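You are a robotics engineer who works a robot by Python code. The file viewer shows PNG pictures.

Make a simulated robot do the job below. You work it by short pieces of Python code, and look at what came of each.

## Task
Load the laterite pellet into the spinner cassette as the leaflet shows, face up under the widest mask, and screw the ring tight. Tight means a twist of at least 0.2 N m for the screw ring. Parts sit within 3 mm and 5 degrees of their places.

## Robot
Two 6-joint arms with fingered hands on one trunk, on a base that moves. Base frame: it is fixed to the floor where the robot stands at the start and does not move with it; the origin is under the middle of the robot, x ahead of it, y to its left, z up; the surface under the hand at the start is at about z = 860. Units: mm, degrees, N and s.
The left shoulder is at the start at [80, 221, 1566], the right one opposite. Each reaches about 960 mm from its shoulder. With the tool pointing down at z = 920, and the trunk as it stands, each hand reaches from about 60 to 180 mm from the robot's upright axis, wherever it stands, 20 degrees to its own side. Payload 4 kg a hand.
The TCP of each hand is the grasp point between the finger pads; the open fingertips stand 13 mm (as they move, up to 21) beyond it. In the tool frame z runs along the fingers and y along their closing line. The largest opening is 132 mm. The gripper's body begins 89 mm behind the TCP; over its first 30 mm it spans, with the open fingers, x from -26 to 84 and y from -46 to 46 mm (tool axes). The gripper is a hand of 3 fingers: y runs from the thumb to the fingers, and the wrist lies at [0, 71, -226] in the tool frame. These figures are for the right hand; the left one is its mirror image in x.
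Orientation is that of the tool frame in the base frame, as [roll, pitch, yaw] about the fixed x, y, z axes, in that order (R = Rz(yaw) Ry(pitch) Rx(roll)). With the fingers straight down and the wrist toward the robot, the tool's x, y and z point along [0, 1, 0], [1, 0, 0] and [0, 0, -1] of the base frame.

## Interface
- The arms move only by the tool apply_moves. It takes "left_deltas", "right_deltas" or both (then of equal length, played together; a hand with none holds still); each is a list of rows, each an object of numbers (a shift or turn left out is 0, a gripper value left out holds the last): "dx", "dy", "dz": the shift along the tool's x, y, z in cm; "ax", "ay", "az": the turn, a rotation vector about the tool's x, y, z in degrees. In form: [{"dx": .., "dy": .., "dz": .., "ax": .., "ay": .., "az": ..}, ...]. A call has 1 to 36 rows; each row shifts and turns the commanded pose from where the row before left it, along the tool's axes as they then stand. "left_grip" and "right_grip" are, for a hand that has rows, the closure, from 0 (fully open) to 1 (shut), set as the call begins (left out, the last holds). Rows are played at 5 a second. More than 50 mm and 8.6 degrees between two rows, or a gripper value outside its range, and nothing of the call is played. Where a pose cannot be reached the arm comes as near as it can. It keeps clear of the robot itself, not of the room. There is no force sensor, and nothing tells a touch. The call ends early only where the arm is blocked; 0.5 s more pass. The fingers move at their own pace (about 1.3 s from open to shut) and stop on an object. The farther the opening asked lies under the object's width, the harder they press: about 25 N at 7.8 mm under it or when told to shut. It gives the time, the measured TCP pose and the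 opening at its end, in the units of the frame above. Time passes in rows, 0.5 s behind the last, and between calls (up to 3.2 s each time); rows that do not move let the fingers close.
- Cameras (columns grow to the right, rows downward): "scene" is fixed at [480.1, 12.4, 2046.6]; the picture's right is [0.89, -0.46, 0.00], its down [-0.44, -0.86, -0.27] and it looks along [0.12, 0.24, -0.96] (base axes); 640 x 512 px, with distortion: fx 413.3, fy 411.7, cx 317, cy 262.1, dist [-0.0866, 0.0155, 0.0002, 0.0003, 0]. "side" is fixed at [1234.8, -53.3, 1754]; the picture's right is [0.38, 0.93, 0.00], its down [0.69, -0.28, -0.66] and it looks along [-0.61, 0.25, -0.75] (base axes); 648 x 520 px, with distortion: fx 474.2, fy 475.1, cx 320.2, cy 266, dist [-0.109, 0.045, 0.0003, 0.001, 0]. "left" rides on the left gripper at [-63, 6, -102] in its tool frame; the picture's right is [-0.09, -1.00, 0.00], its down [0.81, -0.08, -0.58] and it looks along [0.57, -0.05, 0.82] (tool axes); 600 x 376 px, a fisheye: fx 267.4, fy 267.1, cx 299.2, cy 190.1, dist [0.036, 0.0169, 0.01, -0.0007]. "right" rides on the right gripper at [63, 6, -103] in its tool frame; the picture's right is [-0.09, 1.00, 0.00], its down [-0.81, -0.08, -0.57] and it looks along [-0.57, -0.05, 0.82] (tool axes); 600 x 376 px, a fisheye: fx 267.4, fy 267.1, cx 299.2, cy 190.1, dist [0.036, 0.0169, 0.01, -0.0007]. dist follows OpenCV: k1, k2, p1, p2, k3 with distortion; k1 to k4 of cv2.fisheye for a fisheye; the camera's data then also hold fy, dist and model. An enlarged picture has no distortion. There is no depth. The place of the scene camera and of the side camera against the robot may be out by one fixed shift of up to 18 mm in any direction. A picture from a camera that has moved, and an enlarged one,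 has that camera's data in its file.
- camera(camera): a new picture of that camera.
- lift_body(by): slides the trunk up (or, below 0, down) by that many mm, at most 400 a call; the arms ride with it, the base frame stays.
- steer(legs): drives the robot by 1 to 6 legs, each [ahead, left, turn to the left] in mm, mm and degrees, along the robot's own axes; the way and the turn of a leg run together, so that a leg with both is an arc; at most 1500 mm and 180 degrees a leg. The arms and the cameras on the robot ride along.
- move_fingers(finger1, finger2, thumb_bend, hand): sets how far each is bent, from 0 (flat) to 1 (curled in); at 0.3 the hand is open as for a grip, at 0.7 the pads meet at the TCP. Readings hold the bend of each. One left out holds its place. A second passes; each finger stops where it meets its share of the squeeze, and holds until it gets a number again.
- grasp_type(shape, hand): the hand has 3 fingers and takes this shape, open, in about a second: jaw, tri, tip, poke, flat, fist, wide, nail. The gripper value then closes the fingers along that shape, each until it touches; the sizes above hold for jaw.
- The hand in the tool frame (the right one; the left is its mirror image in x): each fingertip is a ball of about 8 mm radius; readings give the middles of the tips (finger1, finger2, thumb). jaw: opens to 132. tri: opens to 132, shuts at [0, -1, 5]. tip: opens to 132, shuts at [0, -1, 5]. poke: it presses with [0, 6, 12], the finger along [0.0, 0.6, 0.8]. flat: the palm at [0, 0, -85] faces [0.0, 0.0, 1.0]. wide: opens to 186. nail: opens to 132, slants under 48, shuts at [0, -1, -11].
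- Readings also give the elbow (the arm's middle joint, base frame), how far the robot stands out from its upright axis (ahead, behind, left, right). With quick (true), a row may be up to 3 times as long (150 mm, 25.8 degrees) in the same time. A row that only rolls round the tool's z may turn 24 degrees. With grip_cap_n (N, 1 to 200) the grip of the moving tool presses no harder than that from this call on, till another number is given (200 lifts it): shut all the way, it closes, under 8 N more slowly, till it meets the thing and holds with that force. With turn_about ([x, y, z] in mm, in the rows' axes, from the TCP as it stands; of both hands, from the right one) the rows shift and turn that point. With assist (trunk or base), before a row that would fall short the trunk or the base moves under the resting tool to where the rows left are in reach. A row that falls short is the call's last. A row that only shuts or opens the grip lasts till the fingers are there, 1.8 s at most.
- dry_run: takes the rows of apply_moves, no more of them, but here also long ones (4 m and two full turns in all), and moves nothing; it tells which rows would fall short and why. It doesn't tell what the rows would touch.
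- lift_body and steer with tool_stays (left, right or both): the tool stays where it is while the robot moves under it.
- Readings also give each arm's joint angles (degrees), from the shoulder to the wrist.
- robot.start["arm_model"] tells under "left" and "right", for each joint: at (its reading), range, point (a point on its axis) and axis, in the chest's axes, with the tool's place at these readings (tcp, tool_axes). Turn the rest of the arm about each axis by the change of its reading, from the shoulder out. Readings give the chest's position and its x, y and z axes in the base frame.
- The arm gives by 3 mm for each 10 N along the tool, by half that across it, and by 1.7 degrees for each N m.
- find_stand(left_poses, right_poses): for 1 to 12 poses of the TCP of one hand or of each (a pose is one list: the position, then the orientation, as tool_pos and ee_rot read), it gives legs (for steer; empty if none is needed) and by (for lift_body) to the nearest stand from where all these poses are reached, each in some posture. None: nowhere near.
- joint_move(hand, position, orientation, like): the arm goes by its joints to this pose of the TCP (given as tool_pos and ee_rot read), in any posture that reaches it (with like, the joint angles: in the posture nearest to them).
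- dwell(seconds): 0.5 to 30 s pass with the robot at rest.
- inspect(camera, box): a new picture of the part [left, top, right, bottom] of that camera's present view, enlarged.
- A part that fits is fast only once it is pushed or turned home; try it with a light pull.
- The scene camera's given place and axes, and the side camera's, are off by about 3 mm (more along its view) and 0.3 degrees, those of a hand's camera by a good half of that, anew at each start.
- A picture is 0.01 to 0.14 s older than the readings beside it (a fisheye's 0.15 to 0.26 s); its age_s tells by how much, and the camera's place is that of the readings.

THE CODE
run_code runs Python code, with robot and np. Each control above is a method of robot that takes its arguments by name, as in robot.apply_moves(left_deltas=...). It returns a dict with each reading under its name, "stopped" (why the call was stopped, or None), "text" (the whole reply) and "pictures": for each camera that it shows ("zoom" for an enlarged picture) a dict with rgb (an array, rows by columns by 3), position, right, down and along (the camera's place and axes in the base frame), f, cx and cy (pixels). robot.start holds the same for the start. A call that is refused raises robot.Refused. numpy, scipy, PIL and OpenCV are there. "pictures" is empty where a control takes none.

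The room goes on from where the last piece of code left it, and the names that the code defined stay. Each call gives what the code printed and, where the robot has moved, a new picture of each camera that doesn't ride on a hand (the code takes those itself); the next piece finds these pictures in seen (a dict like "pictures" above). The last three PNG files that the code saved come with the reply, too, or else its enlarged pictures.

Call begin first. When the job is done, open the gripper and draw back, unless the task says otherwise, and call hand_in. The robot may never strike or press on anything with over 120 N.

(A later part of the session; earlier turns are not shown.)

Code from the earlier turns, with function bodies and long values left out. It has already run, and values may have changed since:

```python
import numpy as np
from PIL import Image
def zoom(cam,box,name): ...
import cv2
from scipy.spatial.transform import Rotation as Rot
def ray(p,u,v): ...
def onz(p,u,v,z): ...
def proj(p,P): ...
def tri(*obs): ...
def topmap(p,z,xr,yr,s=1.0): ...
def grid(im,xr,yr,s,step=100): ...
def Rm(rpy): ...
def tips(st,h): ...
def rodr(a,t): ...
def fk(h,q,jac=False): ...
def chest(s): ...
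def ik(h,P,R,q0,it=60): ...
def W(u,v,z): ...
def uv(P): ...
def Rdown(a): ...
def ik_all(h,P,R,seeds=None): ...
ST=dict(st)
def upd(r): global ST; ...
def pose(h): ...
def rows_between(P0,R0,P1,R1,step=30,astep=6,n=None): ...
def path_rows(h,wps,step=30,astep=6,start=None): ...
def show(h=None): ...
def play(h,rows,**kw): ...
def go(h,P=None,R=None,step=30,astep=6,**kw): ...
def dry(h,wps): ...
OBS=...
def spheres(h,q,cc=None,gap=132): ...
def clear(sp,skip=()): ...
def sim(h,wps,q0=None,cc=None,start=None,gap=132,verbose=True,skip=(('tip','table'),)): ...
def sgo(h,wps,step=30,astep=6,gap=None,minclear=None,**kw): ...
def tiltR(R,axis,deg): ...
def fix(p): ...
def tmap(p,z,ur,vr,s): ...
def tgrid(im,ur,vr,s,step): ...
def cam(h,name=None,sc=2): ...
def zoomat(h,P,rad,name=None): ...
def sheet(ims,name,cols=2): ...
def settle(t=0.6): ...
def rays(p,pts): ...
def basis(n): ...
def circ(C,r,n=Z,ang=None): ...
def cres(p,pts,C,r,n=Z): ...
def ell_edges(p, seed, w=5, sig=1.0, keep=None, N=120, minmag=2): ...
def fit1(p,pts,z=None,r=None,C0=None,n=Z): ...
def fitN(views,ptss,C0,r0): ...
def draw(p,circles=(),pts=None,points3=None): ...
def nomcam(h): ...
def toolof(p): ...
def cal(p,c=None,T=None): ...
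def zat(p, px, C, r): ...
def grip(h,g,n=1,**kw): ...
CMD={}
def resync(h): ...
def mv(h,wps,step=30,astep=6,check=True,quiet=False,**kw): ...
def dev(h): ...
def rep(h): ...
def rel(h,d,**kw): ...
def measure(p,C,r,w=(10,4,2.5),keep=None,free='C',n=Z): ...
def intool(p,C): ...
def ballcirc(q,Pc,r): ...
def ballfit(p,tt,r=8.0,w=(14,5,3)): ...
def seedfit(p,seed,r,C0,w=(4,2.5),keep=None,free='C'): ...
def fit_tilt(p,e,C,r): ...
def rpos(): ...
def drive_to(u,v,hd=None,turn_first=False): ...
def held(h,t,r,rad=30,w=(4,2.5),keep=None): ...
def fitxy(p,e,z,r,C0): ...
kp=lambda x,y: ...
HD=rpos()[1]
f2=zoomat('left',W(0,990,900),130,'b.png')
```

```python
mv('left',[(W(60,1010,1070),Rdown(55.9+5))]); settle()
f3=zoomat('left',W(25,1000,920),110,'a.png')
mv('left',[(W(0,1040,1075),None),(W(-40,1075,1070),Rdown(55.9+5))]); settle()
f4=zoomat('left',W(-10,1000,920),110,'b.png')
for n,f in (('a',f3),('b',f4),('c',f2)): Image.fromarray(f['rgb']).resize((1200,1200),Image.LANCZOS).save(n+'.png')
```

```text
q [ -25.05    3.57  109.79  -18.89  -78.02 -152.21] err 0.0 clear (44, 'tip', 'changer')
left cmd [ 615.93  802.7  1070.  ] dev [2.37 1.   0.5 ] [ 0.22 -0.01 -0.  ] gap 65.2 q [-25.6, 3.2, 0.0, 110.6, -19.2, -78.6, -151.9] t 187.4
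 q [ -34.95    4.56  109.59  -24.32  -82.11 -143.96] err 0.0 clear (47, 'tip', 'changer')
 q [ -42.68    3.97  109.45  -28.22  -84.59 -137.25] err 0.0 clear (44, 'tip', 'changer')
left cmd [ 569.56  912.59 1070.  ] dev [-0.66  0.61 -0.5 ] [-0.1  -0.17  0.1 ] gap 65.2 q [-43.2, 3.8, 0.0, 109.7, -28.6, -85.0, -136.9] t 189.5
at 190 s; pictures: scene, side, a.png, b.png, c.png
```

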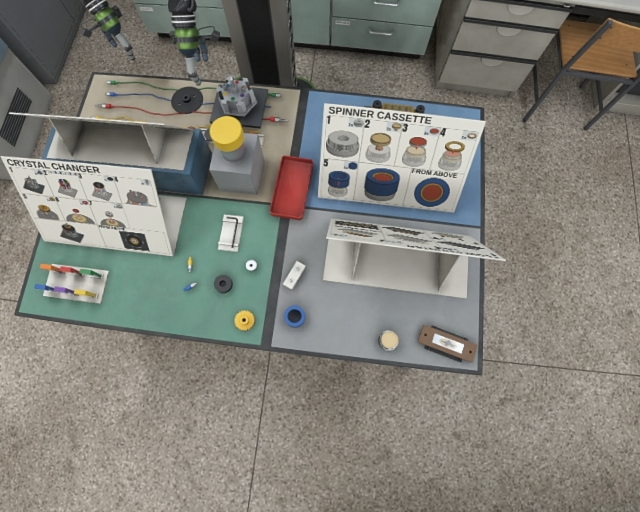

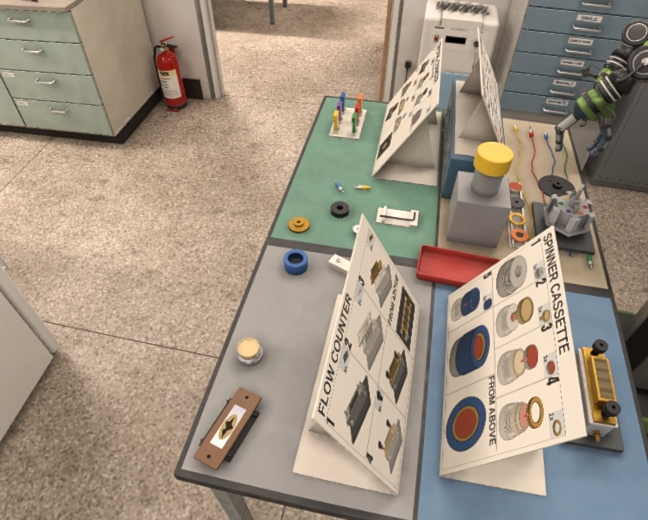

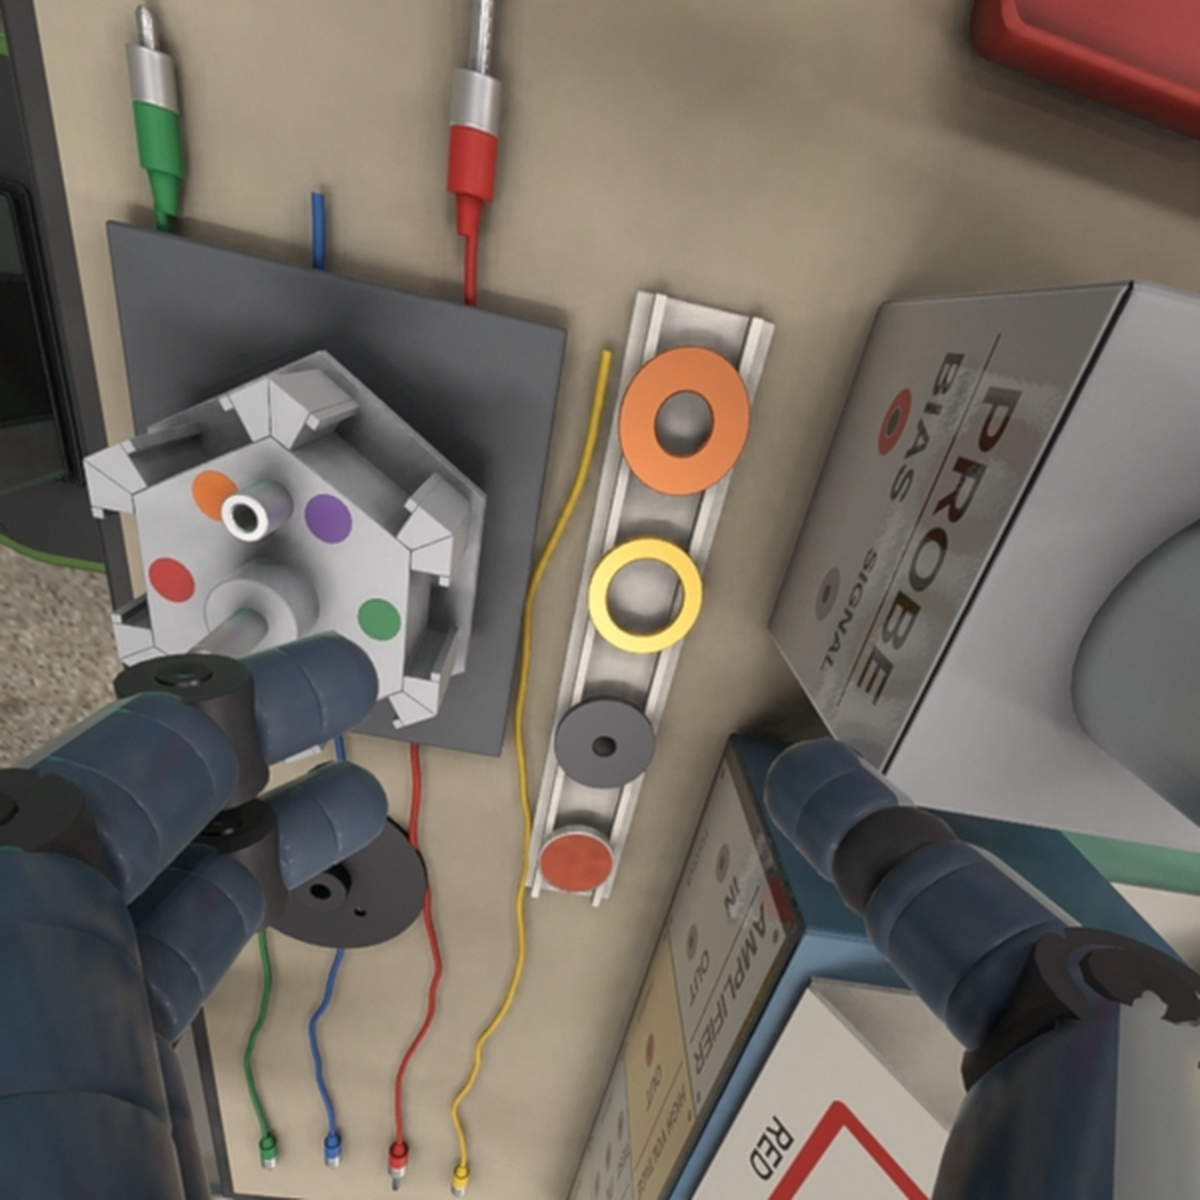

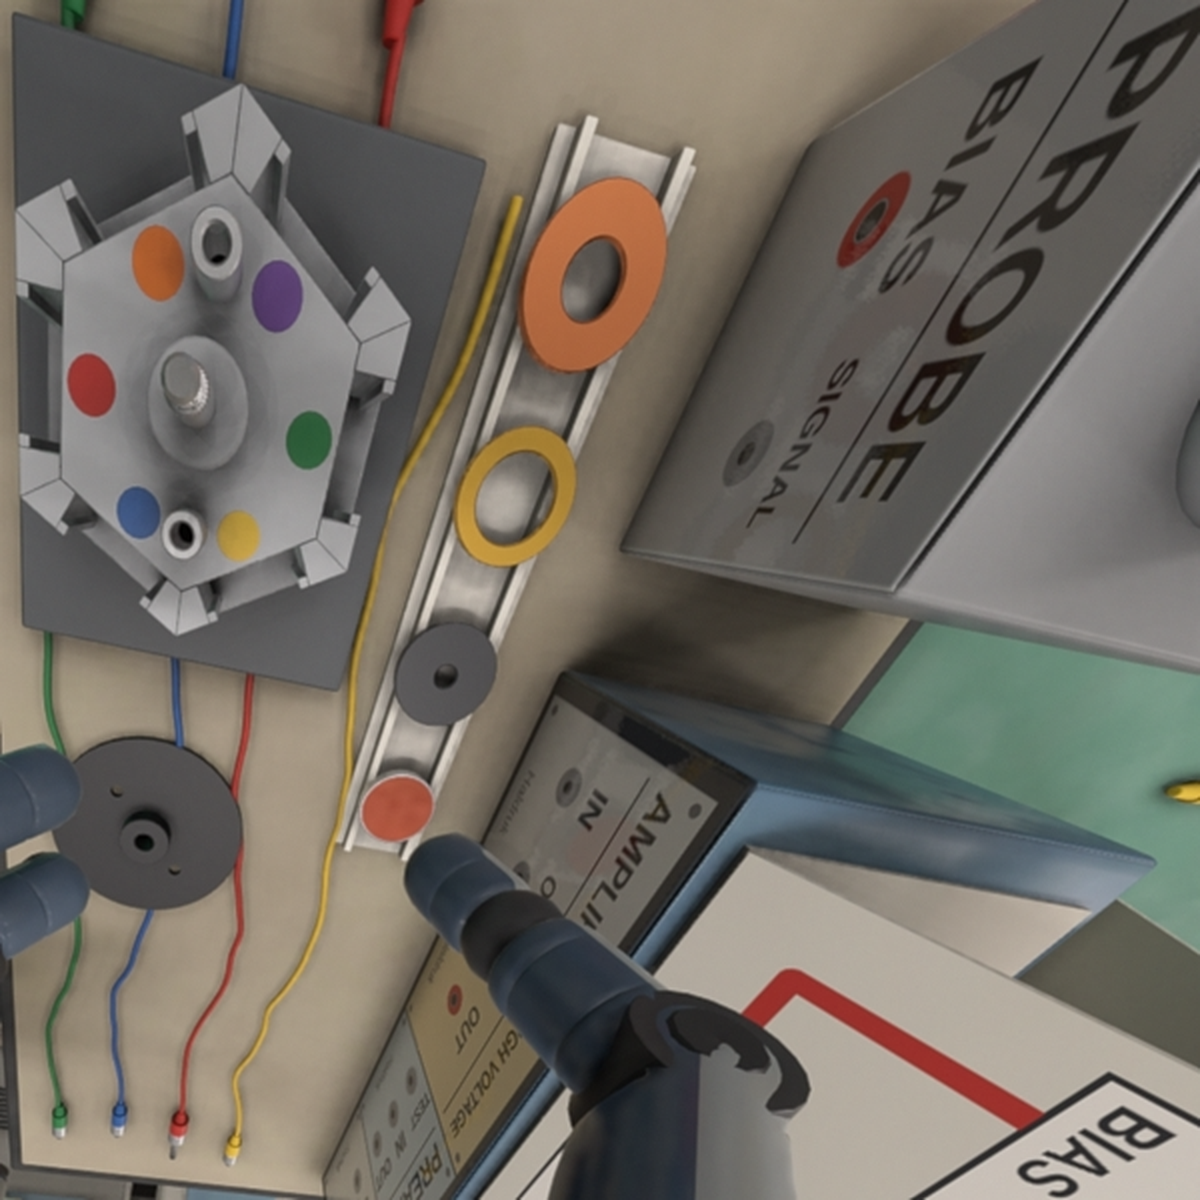

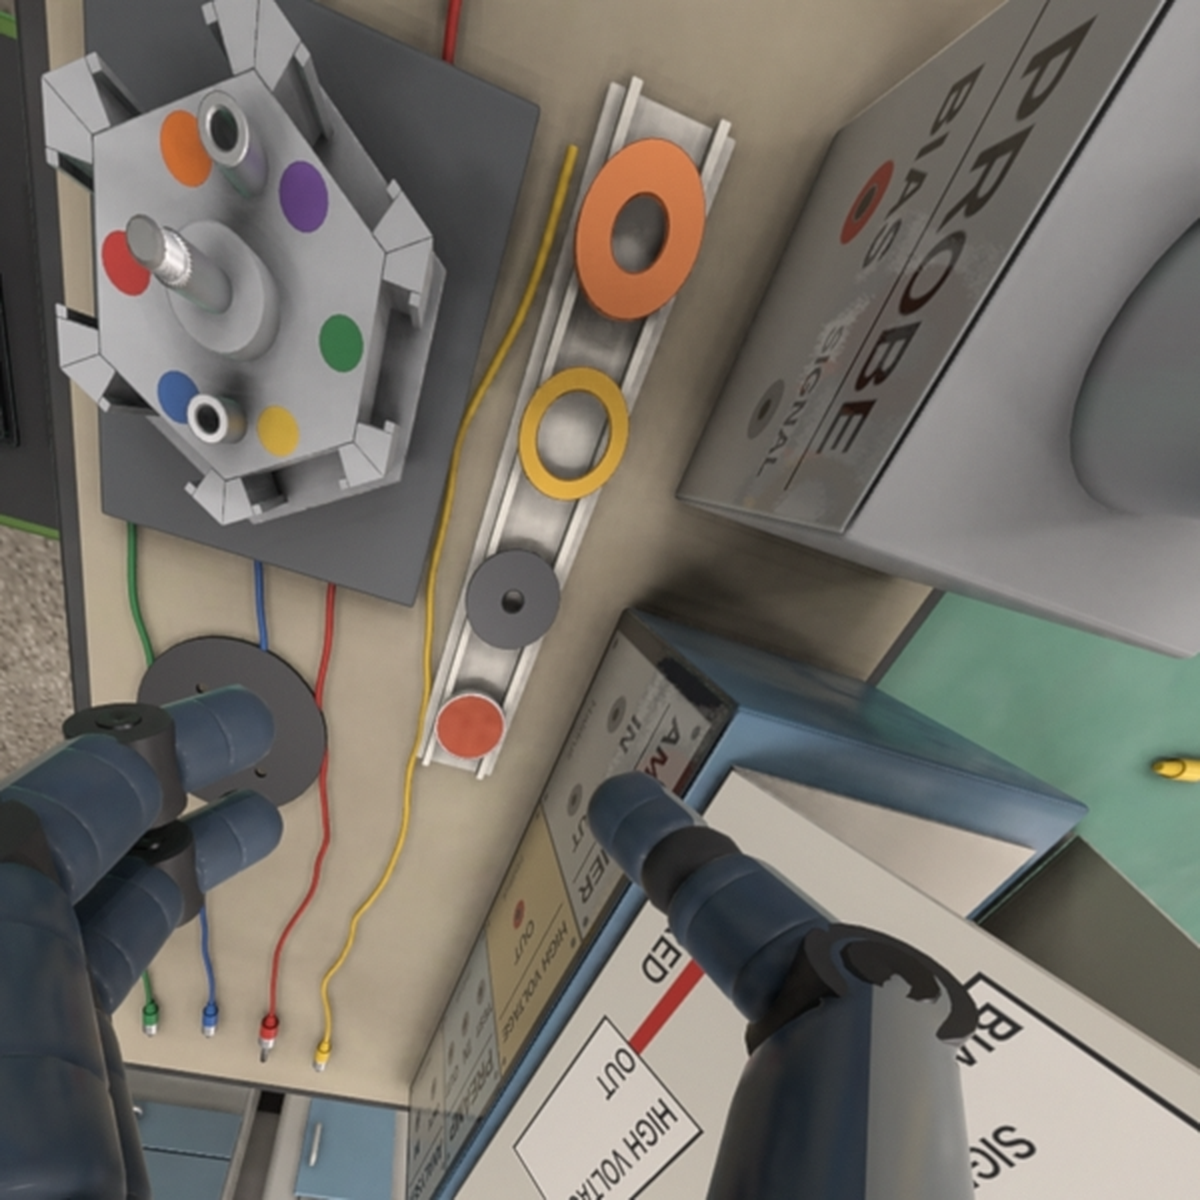

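```python
def tri3(name,a,b,c):
    obs=[(cal(f),(x[0]-0.5)/2,(x[1]-0.5)/2) for f,x in ((f3,a),(f4,b),(f2,c)) if x is not None]
    X,e=tri(*obs); print(name,uv(X),e); return X
YM=tri3('yellow',(646,595),(516,496),(574,433))
PE=tri3('pellet',(576,862),(397,808),(470,726))
tri3('greymask',(604,746),(446,676),(513,601))
tri3('orange',(685,424),(593,279),(640,233))
tri3('rail end v+',(661,295),(592,117),(637,78))
tri3('rail end v-',(757,318),(689,148),(725,121))
tri3('rail far v+',(535,897),(347,850),(427,765))
tri3('rail far v-',(597,906),(405,859),(482,779))
tri3('rack plate',(638,293),(559,126),(611,84))
tri3('changer plate c1',(566,331),(485,161),(538,106))
tri3('changer plate c2',(500,755),(336,690),(411,604))
tri3('changer horn 1',(453,536),(410,322),(431,238))
tri3('changer horn 2',(437,714),(345,568),(385,477))
tri3('changer horn 3',None,(177,635),(222,525))
tri3('changer horn 0',(270,385),(243,85),None)
tri3('changer tray',(486,496),None,(445,269))
tri3('changer post',None,(183,378),(145,240))
tri3('changer pin',(245,516),(216,243),(224,128))
tri3('changer pin2',None,(184,533),(210,417))
tri3('grey box foot',(770,632),(622,549),(678,496))
tri3('grey box top',(884,772),(895,590),(843,533))
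tri3('blue foot',(732,736),(563,674),(629,611))
tri3('blue top',(803,932),(754,785),(736,707))
tri3('blue leaflet foot',(812,982),(748,847),(733,768))
print(uv(onz(cal(f3),883/2,302/2,861)))
grip('left',0.58); settle()
k1=zoomat('side',CMD['left'][0]+[0,0,50],90); k2=zoomat('scene',CMD['left'][0]+[0,0,50],90)
P,R=pose('left')
def toolgrid(k,P,R,x=0):
    im=k['rgb'].copy()
    for y in range(-80,81,10):
        a,b=proj(k,[P+R@[x,y,20],P+R@[x,y,-140]]); cv2.line(im,tuple(int(t) for t in a),tuple(int(t) for t in b),(255,255,0) if y%50 else (255,0,0),1)
    for z in range(-140,21,20):
        a,b=proj(k,[P+R@[x,-80,z],P+R@[x,80,z]]); cv2.line(im,tuple(int(t) for t in a),tuple(int(t) for t in b),(255,255,0) if z%100 else (255,0,0),1)
    return im
Image.fromarray(toolgrid(k1,P,R)).resize((1296,1040),Image.LANCZOS).save('a.png')
```

```text
yellow [ 39.45 978.44 876.91] [0.2, 0.1, 0.3]
pellet [-100.95  981.97  879.04] [0.3, 0.2, 0.5]
greymask [-31.91 981.13 878.41] [0.5, 0.1, 0.5]
orange [102.05 979.13 877.37] [0.3, 0.3, 0.5]
rail end v+ [136.89 996.26 872.29] [0.5, 0.0, 0.5]
rail end v- [136.6  962.11 872.02] [0.7, 0.1, 0.6]
rail far v+ [-134.79  998.65  871.38] [0.5, 0.5, 1.0]
rail far v- [-134.77  963.71  871.55] [0.5, 0.7, 1.0]
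rack plate [ 136.39 1003.47  864.05] [0.5, 0.1, 0.6]
changer plate c1 [ 121.43 1026.43  874.6 ] [0.1, 0.1, 0.2]
changer plate c2 [ -48.48 1029.2   872.61] [0.3, 0.5, 0.6]
changer horn 1 [  66.2  1049.85  948.4 ] [0.4, 0.0, 0.4]
changer horn 2 [   6.39 1050.59  947.23] [0.4, 0.6, 0.9]
changer horn 3 [ -23.47 1103.18  947.2 ] [0.0, 0.0]
changer horn 0 [  96.33 1101.07  950.95] [0.3, 0.3]
changer tray [  69.58 1045.52  900.39] [0.2, 0.2]
changer post [  37.04 1102.29 1015.4 ] [0.0, 0.0]
changer pin [  66.68 1102.14  969.61] [0.5, 0.1, 0.6]
changer pin2 [   8.26 1102.83  967.01] [0.0, 0.0]
grey box foot [ 30.49 919.24 865.27] [0.3, 0.6, 0.7]
grey box top [ 31.42 911.79 989.15] [1.7, 2.0, 0.8]
blue foot [-23.3  918.33 862.98] [1.0, 0.5, 1.5]
blue top [ -23.14  920.7  1000.91] [0.0, 0.1, 0.1]
blue leaflet foot [ -42.11  911.15 1003.72] [0.1, 0.2, 0.2]
[149.4  918.28 861.  ]
left grip 0.58 gap 54.6 [0.53, 0.53, 0.54] [[-11.8, 36.7, 5.1], [12.3, 35.6, 4.9], [-0.4, -36.1, 4.8]] [569.1, 912.9, 1069.4]
at 192 s; pictures: scene, side, a.png
```

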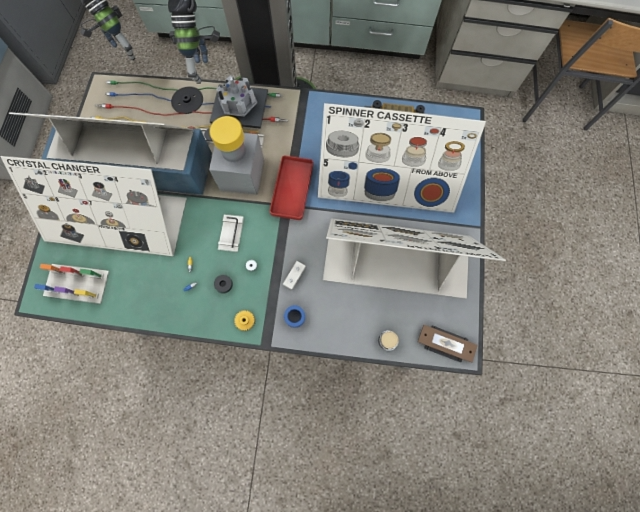

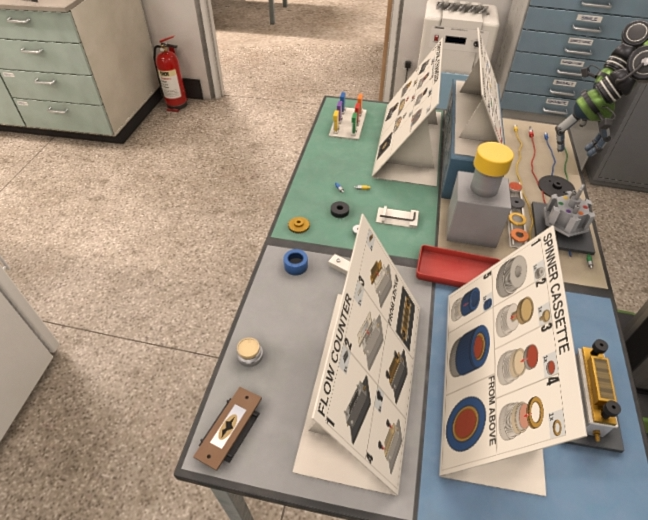

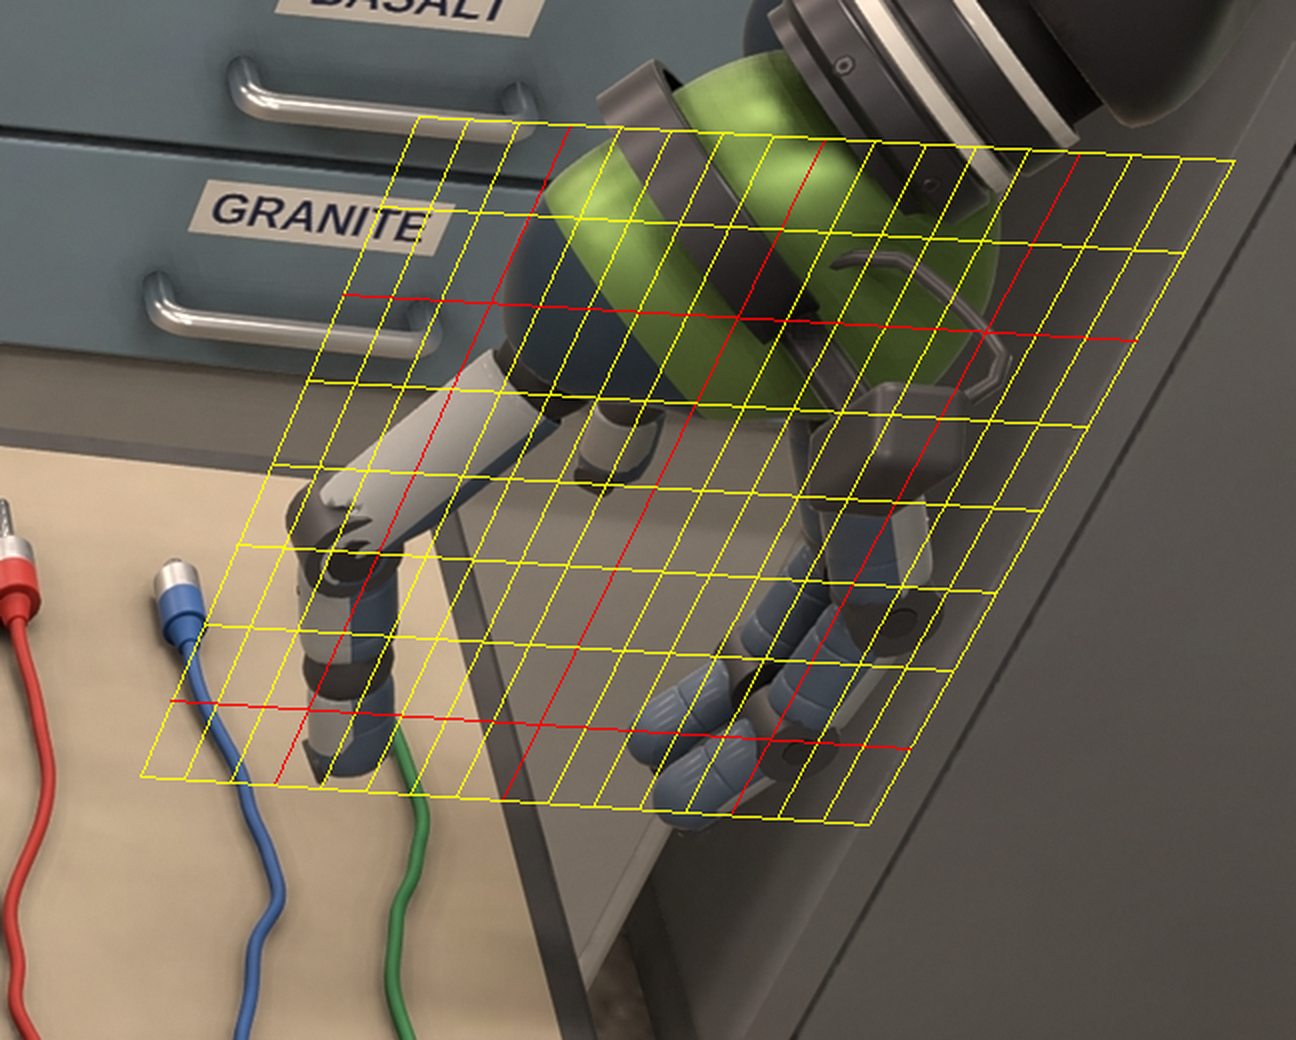

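```python
OBS.update({'bluebox':(-490,-22,770,921,861,1002),'blueleaf':(-475,-41,790,913,1000,1060),'blueleaf2':(-475,-41,790,885,1060,1178),'grey':(30,151,792,920,861,993),'cap':(45,133,813,899,993,1108),
 'changer':(-25,98,1050,1160,861,950),'tray':(-30,104,1044,1165,861,901),'plate':(-49,122,1026,1200,861,875),'post':(29,45,1094,1110,940,1016),'pins':(0,75,1094,1110,940,971),'flowc':(430,680,1030,1160,861,950)})
def spheres(h,q,cc=None,gap=132):
    c,CR=chest(ST) if cc is None else cc
    P,R,pts=fk(h,q); P=c+CR@P; R=CR@R; pts=c+pts@CR.T
    s=[]
    for t in np.linspace(0,1,5): s.append(('upper',pts[1]*(1-t)+pts[2]*t,68))
    for t in np.linspace(0.15,0.85,5): s.append(('fore',pts[2]*(1-t)+pts[4]*t,52))
    s.append(('wrist',pts[4],66)); s.append(('flange',pts[5],45))
    return s+handsph(h,P,R,[gap/2+8]*3)
def handsph(h,P,R,g):
    sx=1 if h=='right' else -1; s=[]
    for y in(-18,0,18):
        for z in(-105,-130): s.append(('body',P+R@[0,y,z],30))
    s.append(('cam',P+R@[sx*66,6,-106],21))
    for x,gi in ((12*sx,g[0]),(-12*sx,g[1])):
        pip=np.interp(gi,[8,36,55,74],[43,57,62,60]); dip=np.interp(gi,[8,36,55,74],[24,51,65,70])
        s+=[('tip',P+R@[x,gi,5],8),('dip',P+R@[x,dip,-7],9),('knuck',P+R@[x,pip,-37],11),('prox',P+R@[x,(pip+30)/2,-62],11)]
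    kn=np.interp(g[2],[9,28,36,45,55,75],[44,54.7,58.3,61.2,63.2,62])
    s+=[('tip',P+R@[0,-g[2],4],9),('tmid',P+R@[0,-(g[2]+kn)/2,-22],10),('tknuck',P+R@[0,-kn,-48],12),('tprox',P+R@[0,-(kn+32)/2,-67],11)]
    return s
mv('left',[(W(100,1150,1080),None),(W(260,1200,1050),Rdown(HD-140)),(W(230,1190,1000),Rdown(HD-110))])
mv('right',[(W(-300,1200,1040),Rdown(HD-140))])
c,CR=chest(ST)
Pt,Rt=W(-230,1130,1040),Rdown(HD+147)
sols=ik_all('right',CR.T@(Pt-c),CR.T@Rt); print(sols)
qt=[q for q in sols if q[5]<0][0]; q0=np.array(ST['right_joint angles'])
for t in np.linspace(0,1,9):
    q=q0+(qt-q0)*t; P,R,_=fk('right',q); print(uv(c+CR@P),clear(spheres('right',q,gap=68)))
```

```text
q [ -30.57  -17.7   132.3   -21.93  -80.95 -147.84] err 0.0 clear (49, 'tip', 'post')
 q [  -1.88  -30.7   135.5   -26.31  -74.63 -137.99] err 0.0 clear (96, 'tip', 'post')
 q [ -14.48  -23.59  122.87  -39.72  -93.66 -100.23] err 0.0 clear (96, 'dip', 'changer')
left cmd [ 857.61  856.44 1000.  ] dev [-0.61 -0.24  1.3 ] [ 0.02  0.14 -0.1 ] gap 55.7 q [-15.1, -24.1, 0.0, 123.5, -39.9, -93.9, -99.8] t 196.3
 q [ 34.74 -24.48 130.21  38.22 -92.65 111.65] err 0.0 clear (159, 'dip', 'table')
right cmd [ 424.35 1161.86 1040.  ] dev [-1.25 -1.46  2.6 ] [0.2  0.02 0.2 ] gap 67.5 q [35.2, -24.7, 0.0, 130.9, 38.4, -93.4, 111.4] t 197.5
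[array([  -6.83,  -19.83,    0.  ,  126.98,  -25.2 ,  -75.9 , -140.92]), array([ -6.85, -19.82,   0.  , 126.97, 154.81,  75.91,  39.09])]
[-300.48 1202.45 1043.11] (169, 'tip', 'table')
[-339.63 1158.74 1047.22] (165, 'tip', 'table')
[-347.82 1106.63 1068.67] (174, 'tip', 'table')
[-321.09 1062.36 1091.66] (133, 'tip', 'blueleaf')
[-270.87 1040.27 1101.7 ] (121, 'tip', 'blueleaf')
[-219.44 1046.12 1092.42] (121, 'tip', 'blueleaf')
[-189.78 1073.81 1068.89] (145, 'tip', 'bluebox')
[-194.66 1107.78 1045.62] (157, 'tip', 'changer')
[-230.01 1130.03 1039.98] (157, 'tknuck', 'blueleaf')
at 197 s; pictures: scene, side
```

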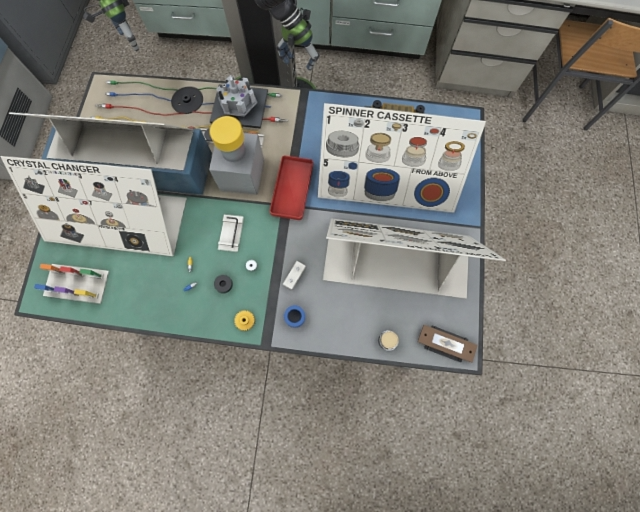

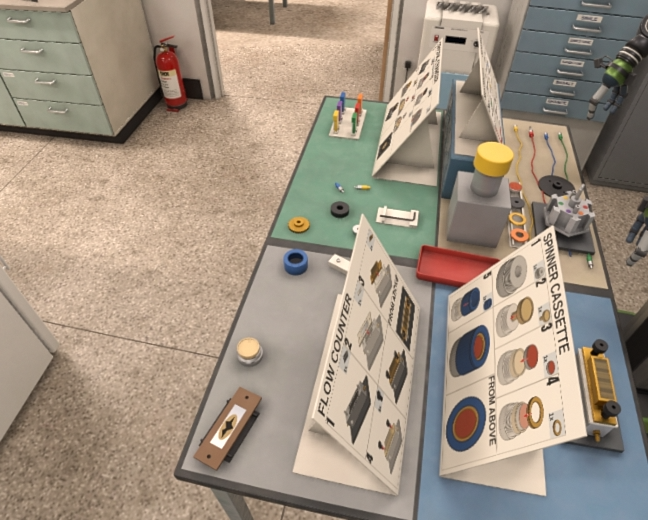

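```python
def jmove(h,P,R,q):
    r=upd(robot.joint_move(hand=h,position=[float(x) for x in P],orientation=[float(x) for x in Rot.from_matrix(R).as_euler('xyz',degrees=True)],like=[float(x) for x in q]))
    settle(); CMD[h]=(np.array(P,float),R); rep(h); return r
r=jmove('right',Pt,Rt,qt)
def fing(h,**kw):
    r=upd(robot.move_fingers(hand=h,**kw)); print('gap',ST[h+'_finger_gap'],ST[h+'_bend'],ST[h+'_fingertips']); return r
r=fing('right',finger1=0.52,finger2=0.44,thumb_bend=0.52); print(r['text'])
settle(); print(ST['right_fingertips'])
pr=cam('right','a.png')
```

```text
right cmd [ 443.07 1064.66 1040.  ] dev [-0.27  0.44  0.7 ] [ 0.09  0.04 -0.1 ] gap 67.5 q [-6.7, -20.7, 0.0, 127.8, -25.1, -75.7, -140.9] t 203.4
gap 63.5 [0.52, 0.44, 0.52] [[12.3, 38.4, 4.5], [-11.8, 50.1, 5.2], [-0.1, -39.2, 4.5]]
time: 204.2
left_tool_pos: [856.3, 855.9, 999.5]
left_ee_rot: [179.9, -0.1, -143.9]
left_finger_gap: 55.7
left_shape: jaw
left_bend: [0.53, 0.53, 0.53]
left_fingertips: [[-11.8, 36.7, 5.1], [12.3, 35.6, 4.9], [0.2, -36.1, 4.0]]
left_joint angles: [-15.1, -24.0, 0.0, 123.4, -39.9, -93.8, -99.7]
left_elbow: [1076.3, 1138.0, 1209.0]
right_tool_pos: [442.8, 1065.0, 1040.7]
right_ee_rot: [180.0, -0.1, 113.1]
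right_finger_gap: 63.5
right_shape: fingers
right_bend: [0.52, 0.44, 0.52]
right_fingertips: [[12.3, 38.4, 4.5], [-11.8, 50.1, 5.2], [-0.1, -39.2, 4.5]]
right_joint angles: [-6.7, -20.7, 0.0, 127.8, -25.1, -75.7, -140.8]
right_elbow: [665.3, 1392.4, 1201.8]
trunk travel left (down, up): [-818.0, 22.0]
robot x, y, heading: [845.0, 1253.4, -123.8]
stands out: [447.0, 290.0, 313.0, 308.0]
chest position: [847.4, 1251.2, 1566.1]
chest axes: [[-0.5562, -0.831, -0.0007], [0.831, -0.5562, 0.0], [-0.0003, -0.0006, 1.0]]
[[12.3, 38.4, 4.5], [-11.8, 50.1, 5.2], [-0.1, -39.2, 4.5]]
at 205 s; pictures: scene, side, a.png
```

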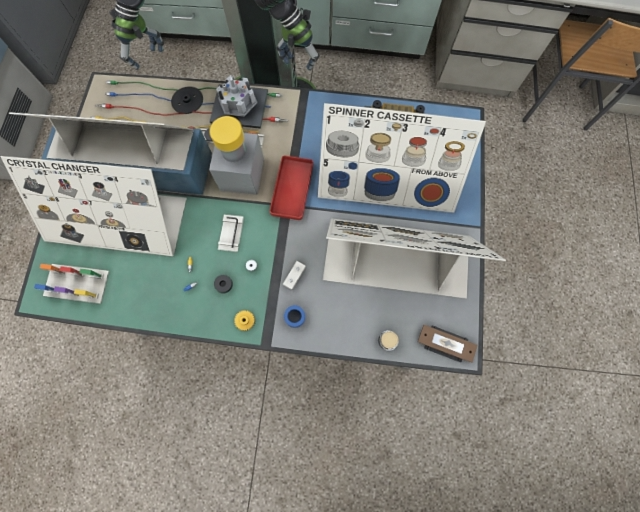

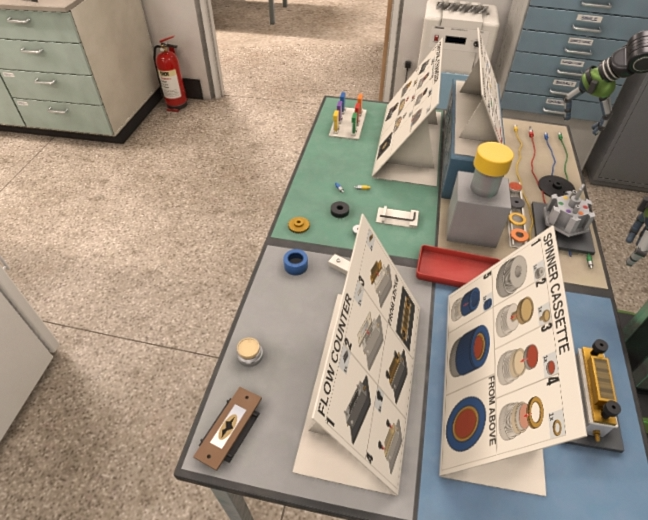

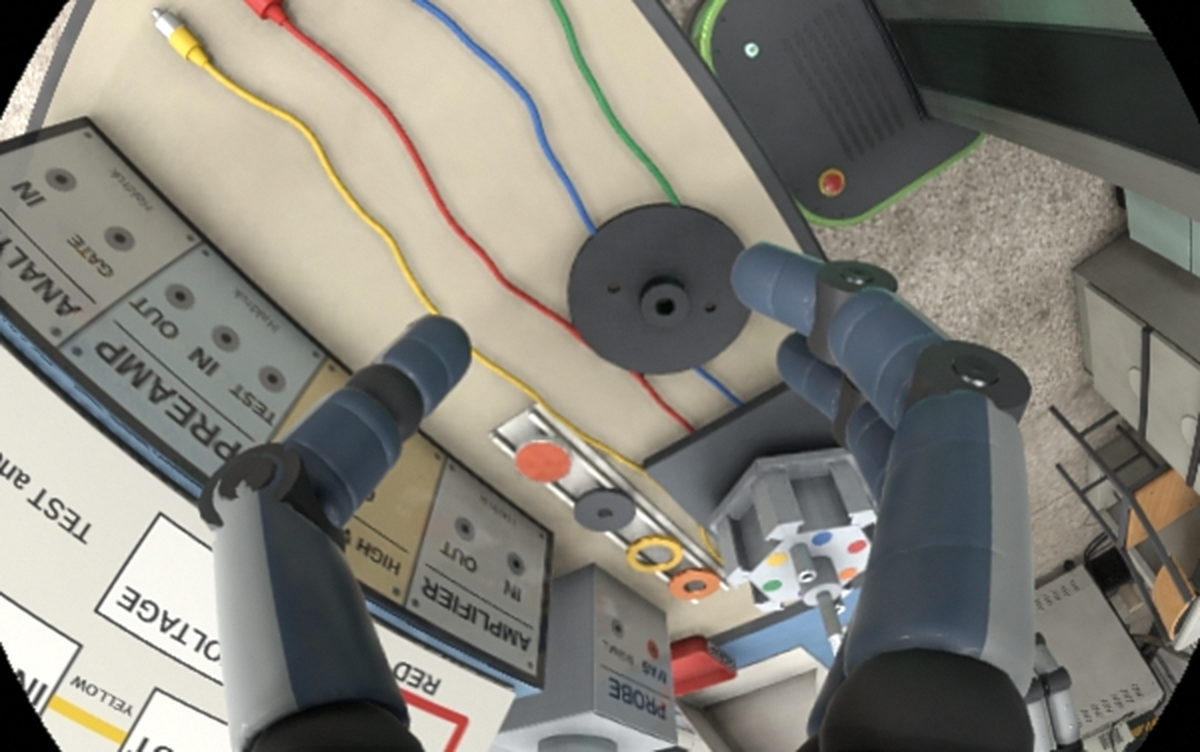

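```python
def maskpose(th,C,h=4.0,dx=6):
    R=Rdown(55.9-th); # tool y = +v turned toward +u by th
    P=np.array([C[0],C[1],872+h+4.5])-R@np.array([dx,0,0]); return P,R
for th in range(20,46,4):
    P,R=maskpose(th,YM)
    sp=handsph('right',P,R,[35.5,48,35.5]); res={}
    for n,p_,r_ in sp:
        c_=clear([(n,p_,r_)],skip=(('tip','table'),('dip','table')))
        if c_[0]<14: res[(n,c_[2])]=min(c_[0],res.get((n,c_[2]),99))
    cl=[uv(P+R@np.array(t))[:2]-uv(YM)[:2] for t in ([12,29.5,5],[0,-29.5,4],[-12,48,5])]
    print(th,res,np.round(cl,1).tolist())
P,R=maskpose(32,YM)
sim('right',[(W(-100,1030,1030),R),(P+[0,0,130],R),(P,R)],start=CMD['right'],gap=55)
```

```text
20 {('body', 'grey'): 9, ('tip', 'plate'): 1, ('dip', 'plate'): 4, ('knuck', 'changer'): 5, ('tmid', 'grey'): 2, ('tknuck', 'grey'): -7, ('tprox', 'grey'): 3} [[4.5, 29.8], [-4.5, -29.8], [33.3, 38.9]]
24 {('body', 'grey'): 10, ('tip', 'plate'): 3, ('dip', 'plate'): 4, ('knuck', 'changer'): 6, ('tmid', 'grey'): 4, ('tknuck', 'grey'): -3, ('tprox', 'grey'): 4} [[6.5, 29.4], [-6.5, -29.4], [36.0, 36.5]]
28 {('body', 'grey'): 10, ('tip', 'plate'): 5, ('dip', 'plate'): 4, ('knuck', 'changer'): 8, ('tmid', 'grey'): 6, ('tknuck', 'grey'): 1, ('tprox', 'grey'): 6} [[8.6, 28.9], [-8.6, -28.9], [38.4, 33.9]]
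32 {('body', 'grey'): 10, ('tip', 'plate'): 6, ('dip', 'plate'): 4, ('knuck', 'changer'): 9, ('tmid', 'grey'): 9, ('tknuck', 'grey'): 5, ('tprox', 'grey'): 8} [[10.5, 28.2], [-10.5, -28.2], [40.7, 31.2]]
36 {('body', 'grey'): 10, ('tip', 'plate'): 7, ('dip', 'plate'): 4, ('knuck', 'changer'): 11, ('tmid', 'grey'): 12, ('tknuck', 'grey'): 9, ('tprox', 'grey'): 11} [[12.5, 27.4], [-12.5, -27.4], [42.8, 28.3]]
40 {('body', 'grey'): 11, ('tip', 'plate'): 9, ('dip', 'plate'): 4, ('knuck', 'changer'): 13, ('tknuck', 'grey'): 13} [[14.4, 26.5], [-14.4, -26.5], [44.6, 25.2]]
44 {('body', 'grey'): 11, ('tip', 'plate'): 10, ('dip', 'plate'): 5} [[16.2, 25.4], [-16.2, -25.4], [46.3, 22.0]]
 q [ -24.55    0.49  106.39  -32.8   -83.61 -126.35] err 0.0 clear (58, 'tknuck', 'blueleaf')
 q [ -37.     18.95   79.19  -37.22  -83.45 -111.29] err 0.0 clear (20, 'tip', 'grey')
 q [-37.    23.36  50.37 -41.75 -64.48 -95.2 ] err 0.0 clear (4, 'dip', 'plate')
at 205 s; pictures: none, as the robot has not moved
```

```python
fing('right',finger1=0.53,finger2=0.45,thumb_bend=0.53)
P,R=maskpose(34,YM)
mv('right',[(W(-100,1030,1030),R),(P+[0,0,140],R)]); settle()
m1=zoomat('right',YM,34)
rel('right',[0,0,-50],step=12); settle()
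m2=zoomat('right',YM,34)
pr=cam('right','b.png')
sheet([draw(m1,[(YM,24)]),draw(m2,[(YM,24)]),zoomat('side',YM+[0,0,80],120),zoomat('scene',YM+[0,0,80],120)],'a.png')
```

```text
gap 60.4 [0.53, 0.45, 0.53] [[12.9, 36.5, 5.4], [-11.8, 50.1, 5.2], [-0.3, -38.5, 4.1]]
 q [ -24.74    0.81  106.04  -33.62  -84.72 -124.56] err 0.0 clear (58, 'tknuck', 'blueleaf')
 q [ -37.07   19.42   80.17  -37.61  -85.85 -110.54] err 0.0 clear (22, 'tknuck', 'blueleaf')
right cmd [ 583.46  782.52 1020.5 ] dev [-0.16  0.58 -1.6 ] [-0.02 -0.22  0.2 ] gap 60.1 q [-37.2, 18.4, 0.0, 82.1, -37.4, -86.3, -110.9] t 209.5
 q [ -37.14   19.36   71.93  -38.3   -79.3  -105.3 ] err 0.0 clear (10, 'tmid', 'grey')
right cmd [583.46 782.52 970.5 ] dev [ 1.24  0.28 -1.1 ] [ 0.07 -0.19  0.2 ] gap 60.1 q [-37.3, 18.4, 0.0, 73.6, -38.1, -79.7, -105.7] t 211.6
at 212 s; pictures: scene, side, b.png, a.png
```

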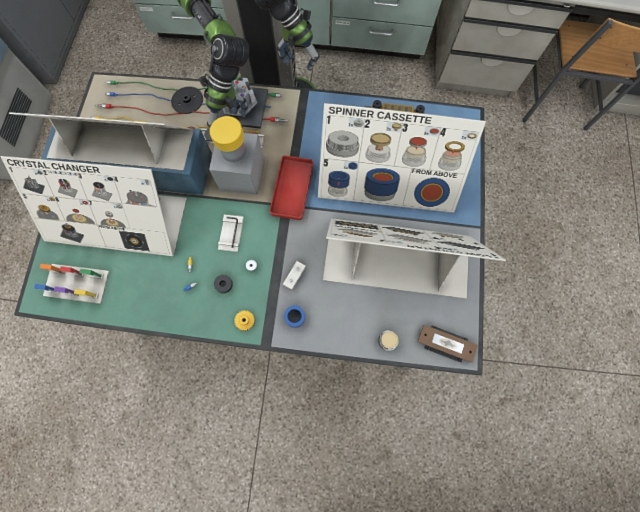

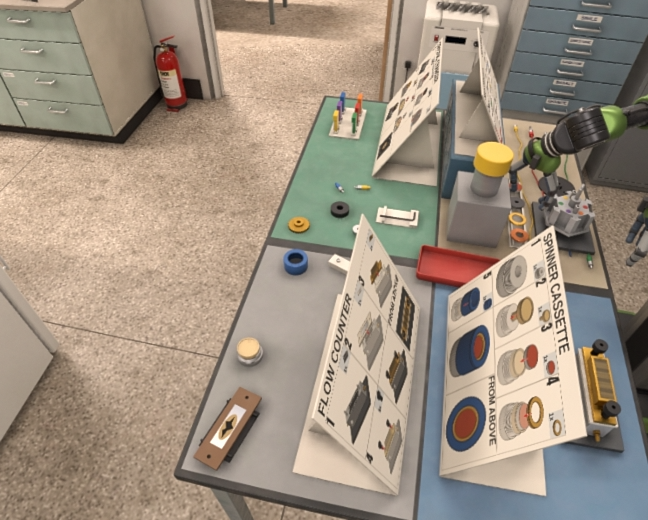

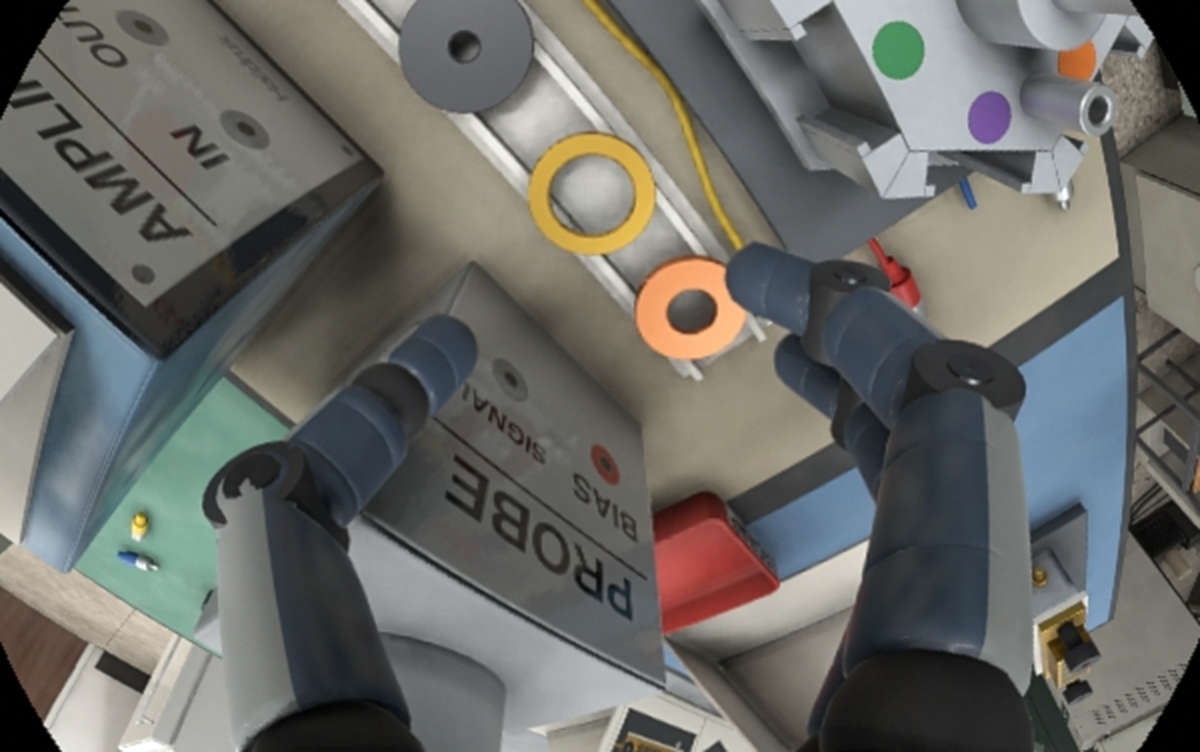

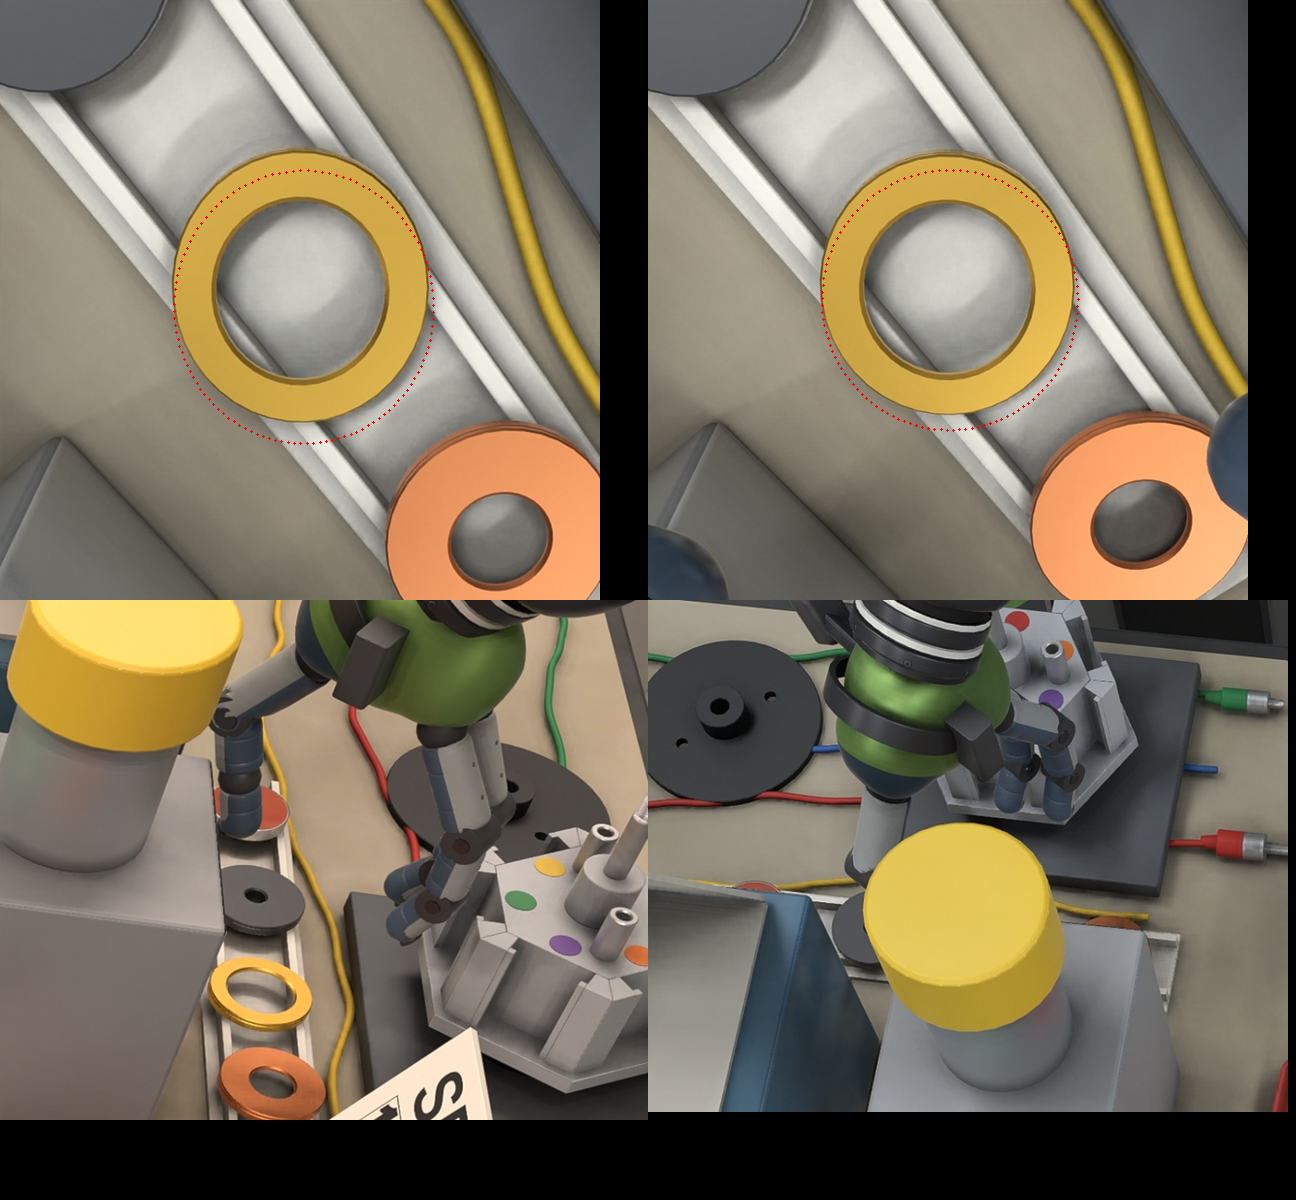

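```python
Cm1,r1,m,e1=seedfit(m1,(213,197,389,385),16,YM,free='r'); print(uv(Cm1),r1,m)
Cm2,r2,m,e2=seedfit(m2,(212,200,387,381),16,YM,free='r'); print(uv(Cm2),r2,m)
Ci,RMI,m=fitN([m1,m2],[e1,e2],Cm2,r2); print('inner',uv(Ci),RMI,m)
Co,RMO,m,eo=seedfit(m2,(173,155,427,415),24,Cm2,free='r'); print('outer',uv(Co),RMO,m)
print('box foot',uv(onz(cal(m1),62,437,862)),uv(onz(cal(m2),65,423,862)))
q=cal(m2)
for n,px in (('rail+ inner',(250,48)),('rail+ outer',(266,42)),('rail+ inner',(470,366)),('rail+ outer',(484,355)),('rail- outer',(95,192)),('rail- inner',(108,181)),('rail- outer',(345,461)),('rail- inner',(356,449))):
    print(n,uv(onz(q,*px,872))-uv(Co))
prr=dict(pr);prr['hand']='right';prr['tp'],prr['tR']=pose('right');qq=cal(prr)
print('box top corner',uv(onz(qq,662/2,686/2,992)),'blue foot',uv(onz(qq,383/2,175/2,862)),'horn1',uv(onz(qq,884/2,196/2,948)),'horn2',uv(onz(qq,790/2,30/2,948)))
ur=(-10,100);vr=(910,1040)
Image.fromarray(tgrid(tmap(q,872,ur,vr,7),ur,vr,7,10)).save('a.png')
```

```text
[ 36.23 980.17 876.91] 16.32184563037055 0.03261203620103892
[ 36.95 979.8  876.91] 16.432597278551764 0.040504227511499735
inner [ 34.32 981.95 888.96] 15.465419056857264 0.07394613766544111
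outer [ 36.94 979.8  876.91] 23.304890714737844 0.03578491113684201
box foot [ 29.14 921.98 862.  ] [ 29.18 920.51 862.  ]
rail+ inner [-35.37  18.52  -4.91]
rail+ outer [-34.33  21.17  -4.91]
rail+ inner [33.43 16.59 -4.91]
rail+ outer [33.34 19.99 -4.91]
rail- outer [-36.18 -18.    -4.91]
rail- inner [-35.98 -14.86  -4.91]
rail- outer [ 33.74 -15.3   -4.91]
rail- inner [ 33.07 -11.84  -4.91]
box top corner [160.4  911.92 992.  ] blue foot [-23.41 919.51 862.  ] horn1 [  65.11 1052.13  948.  ] horn2 [  17.77 1051.85  948.  ]
at 212 s; pictures: a.png
```

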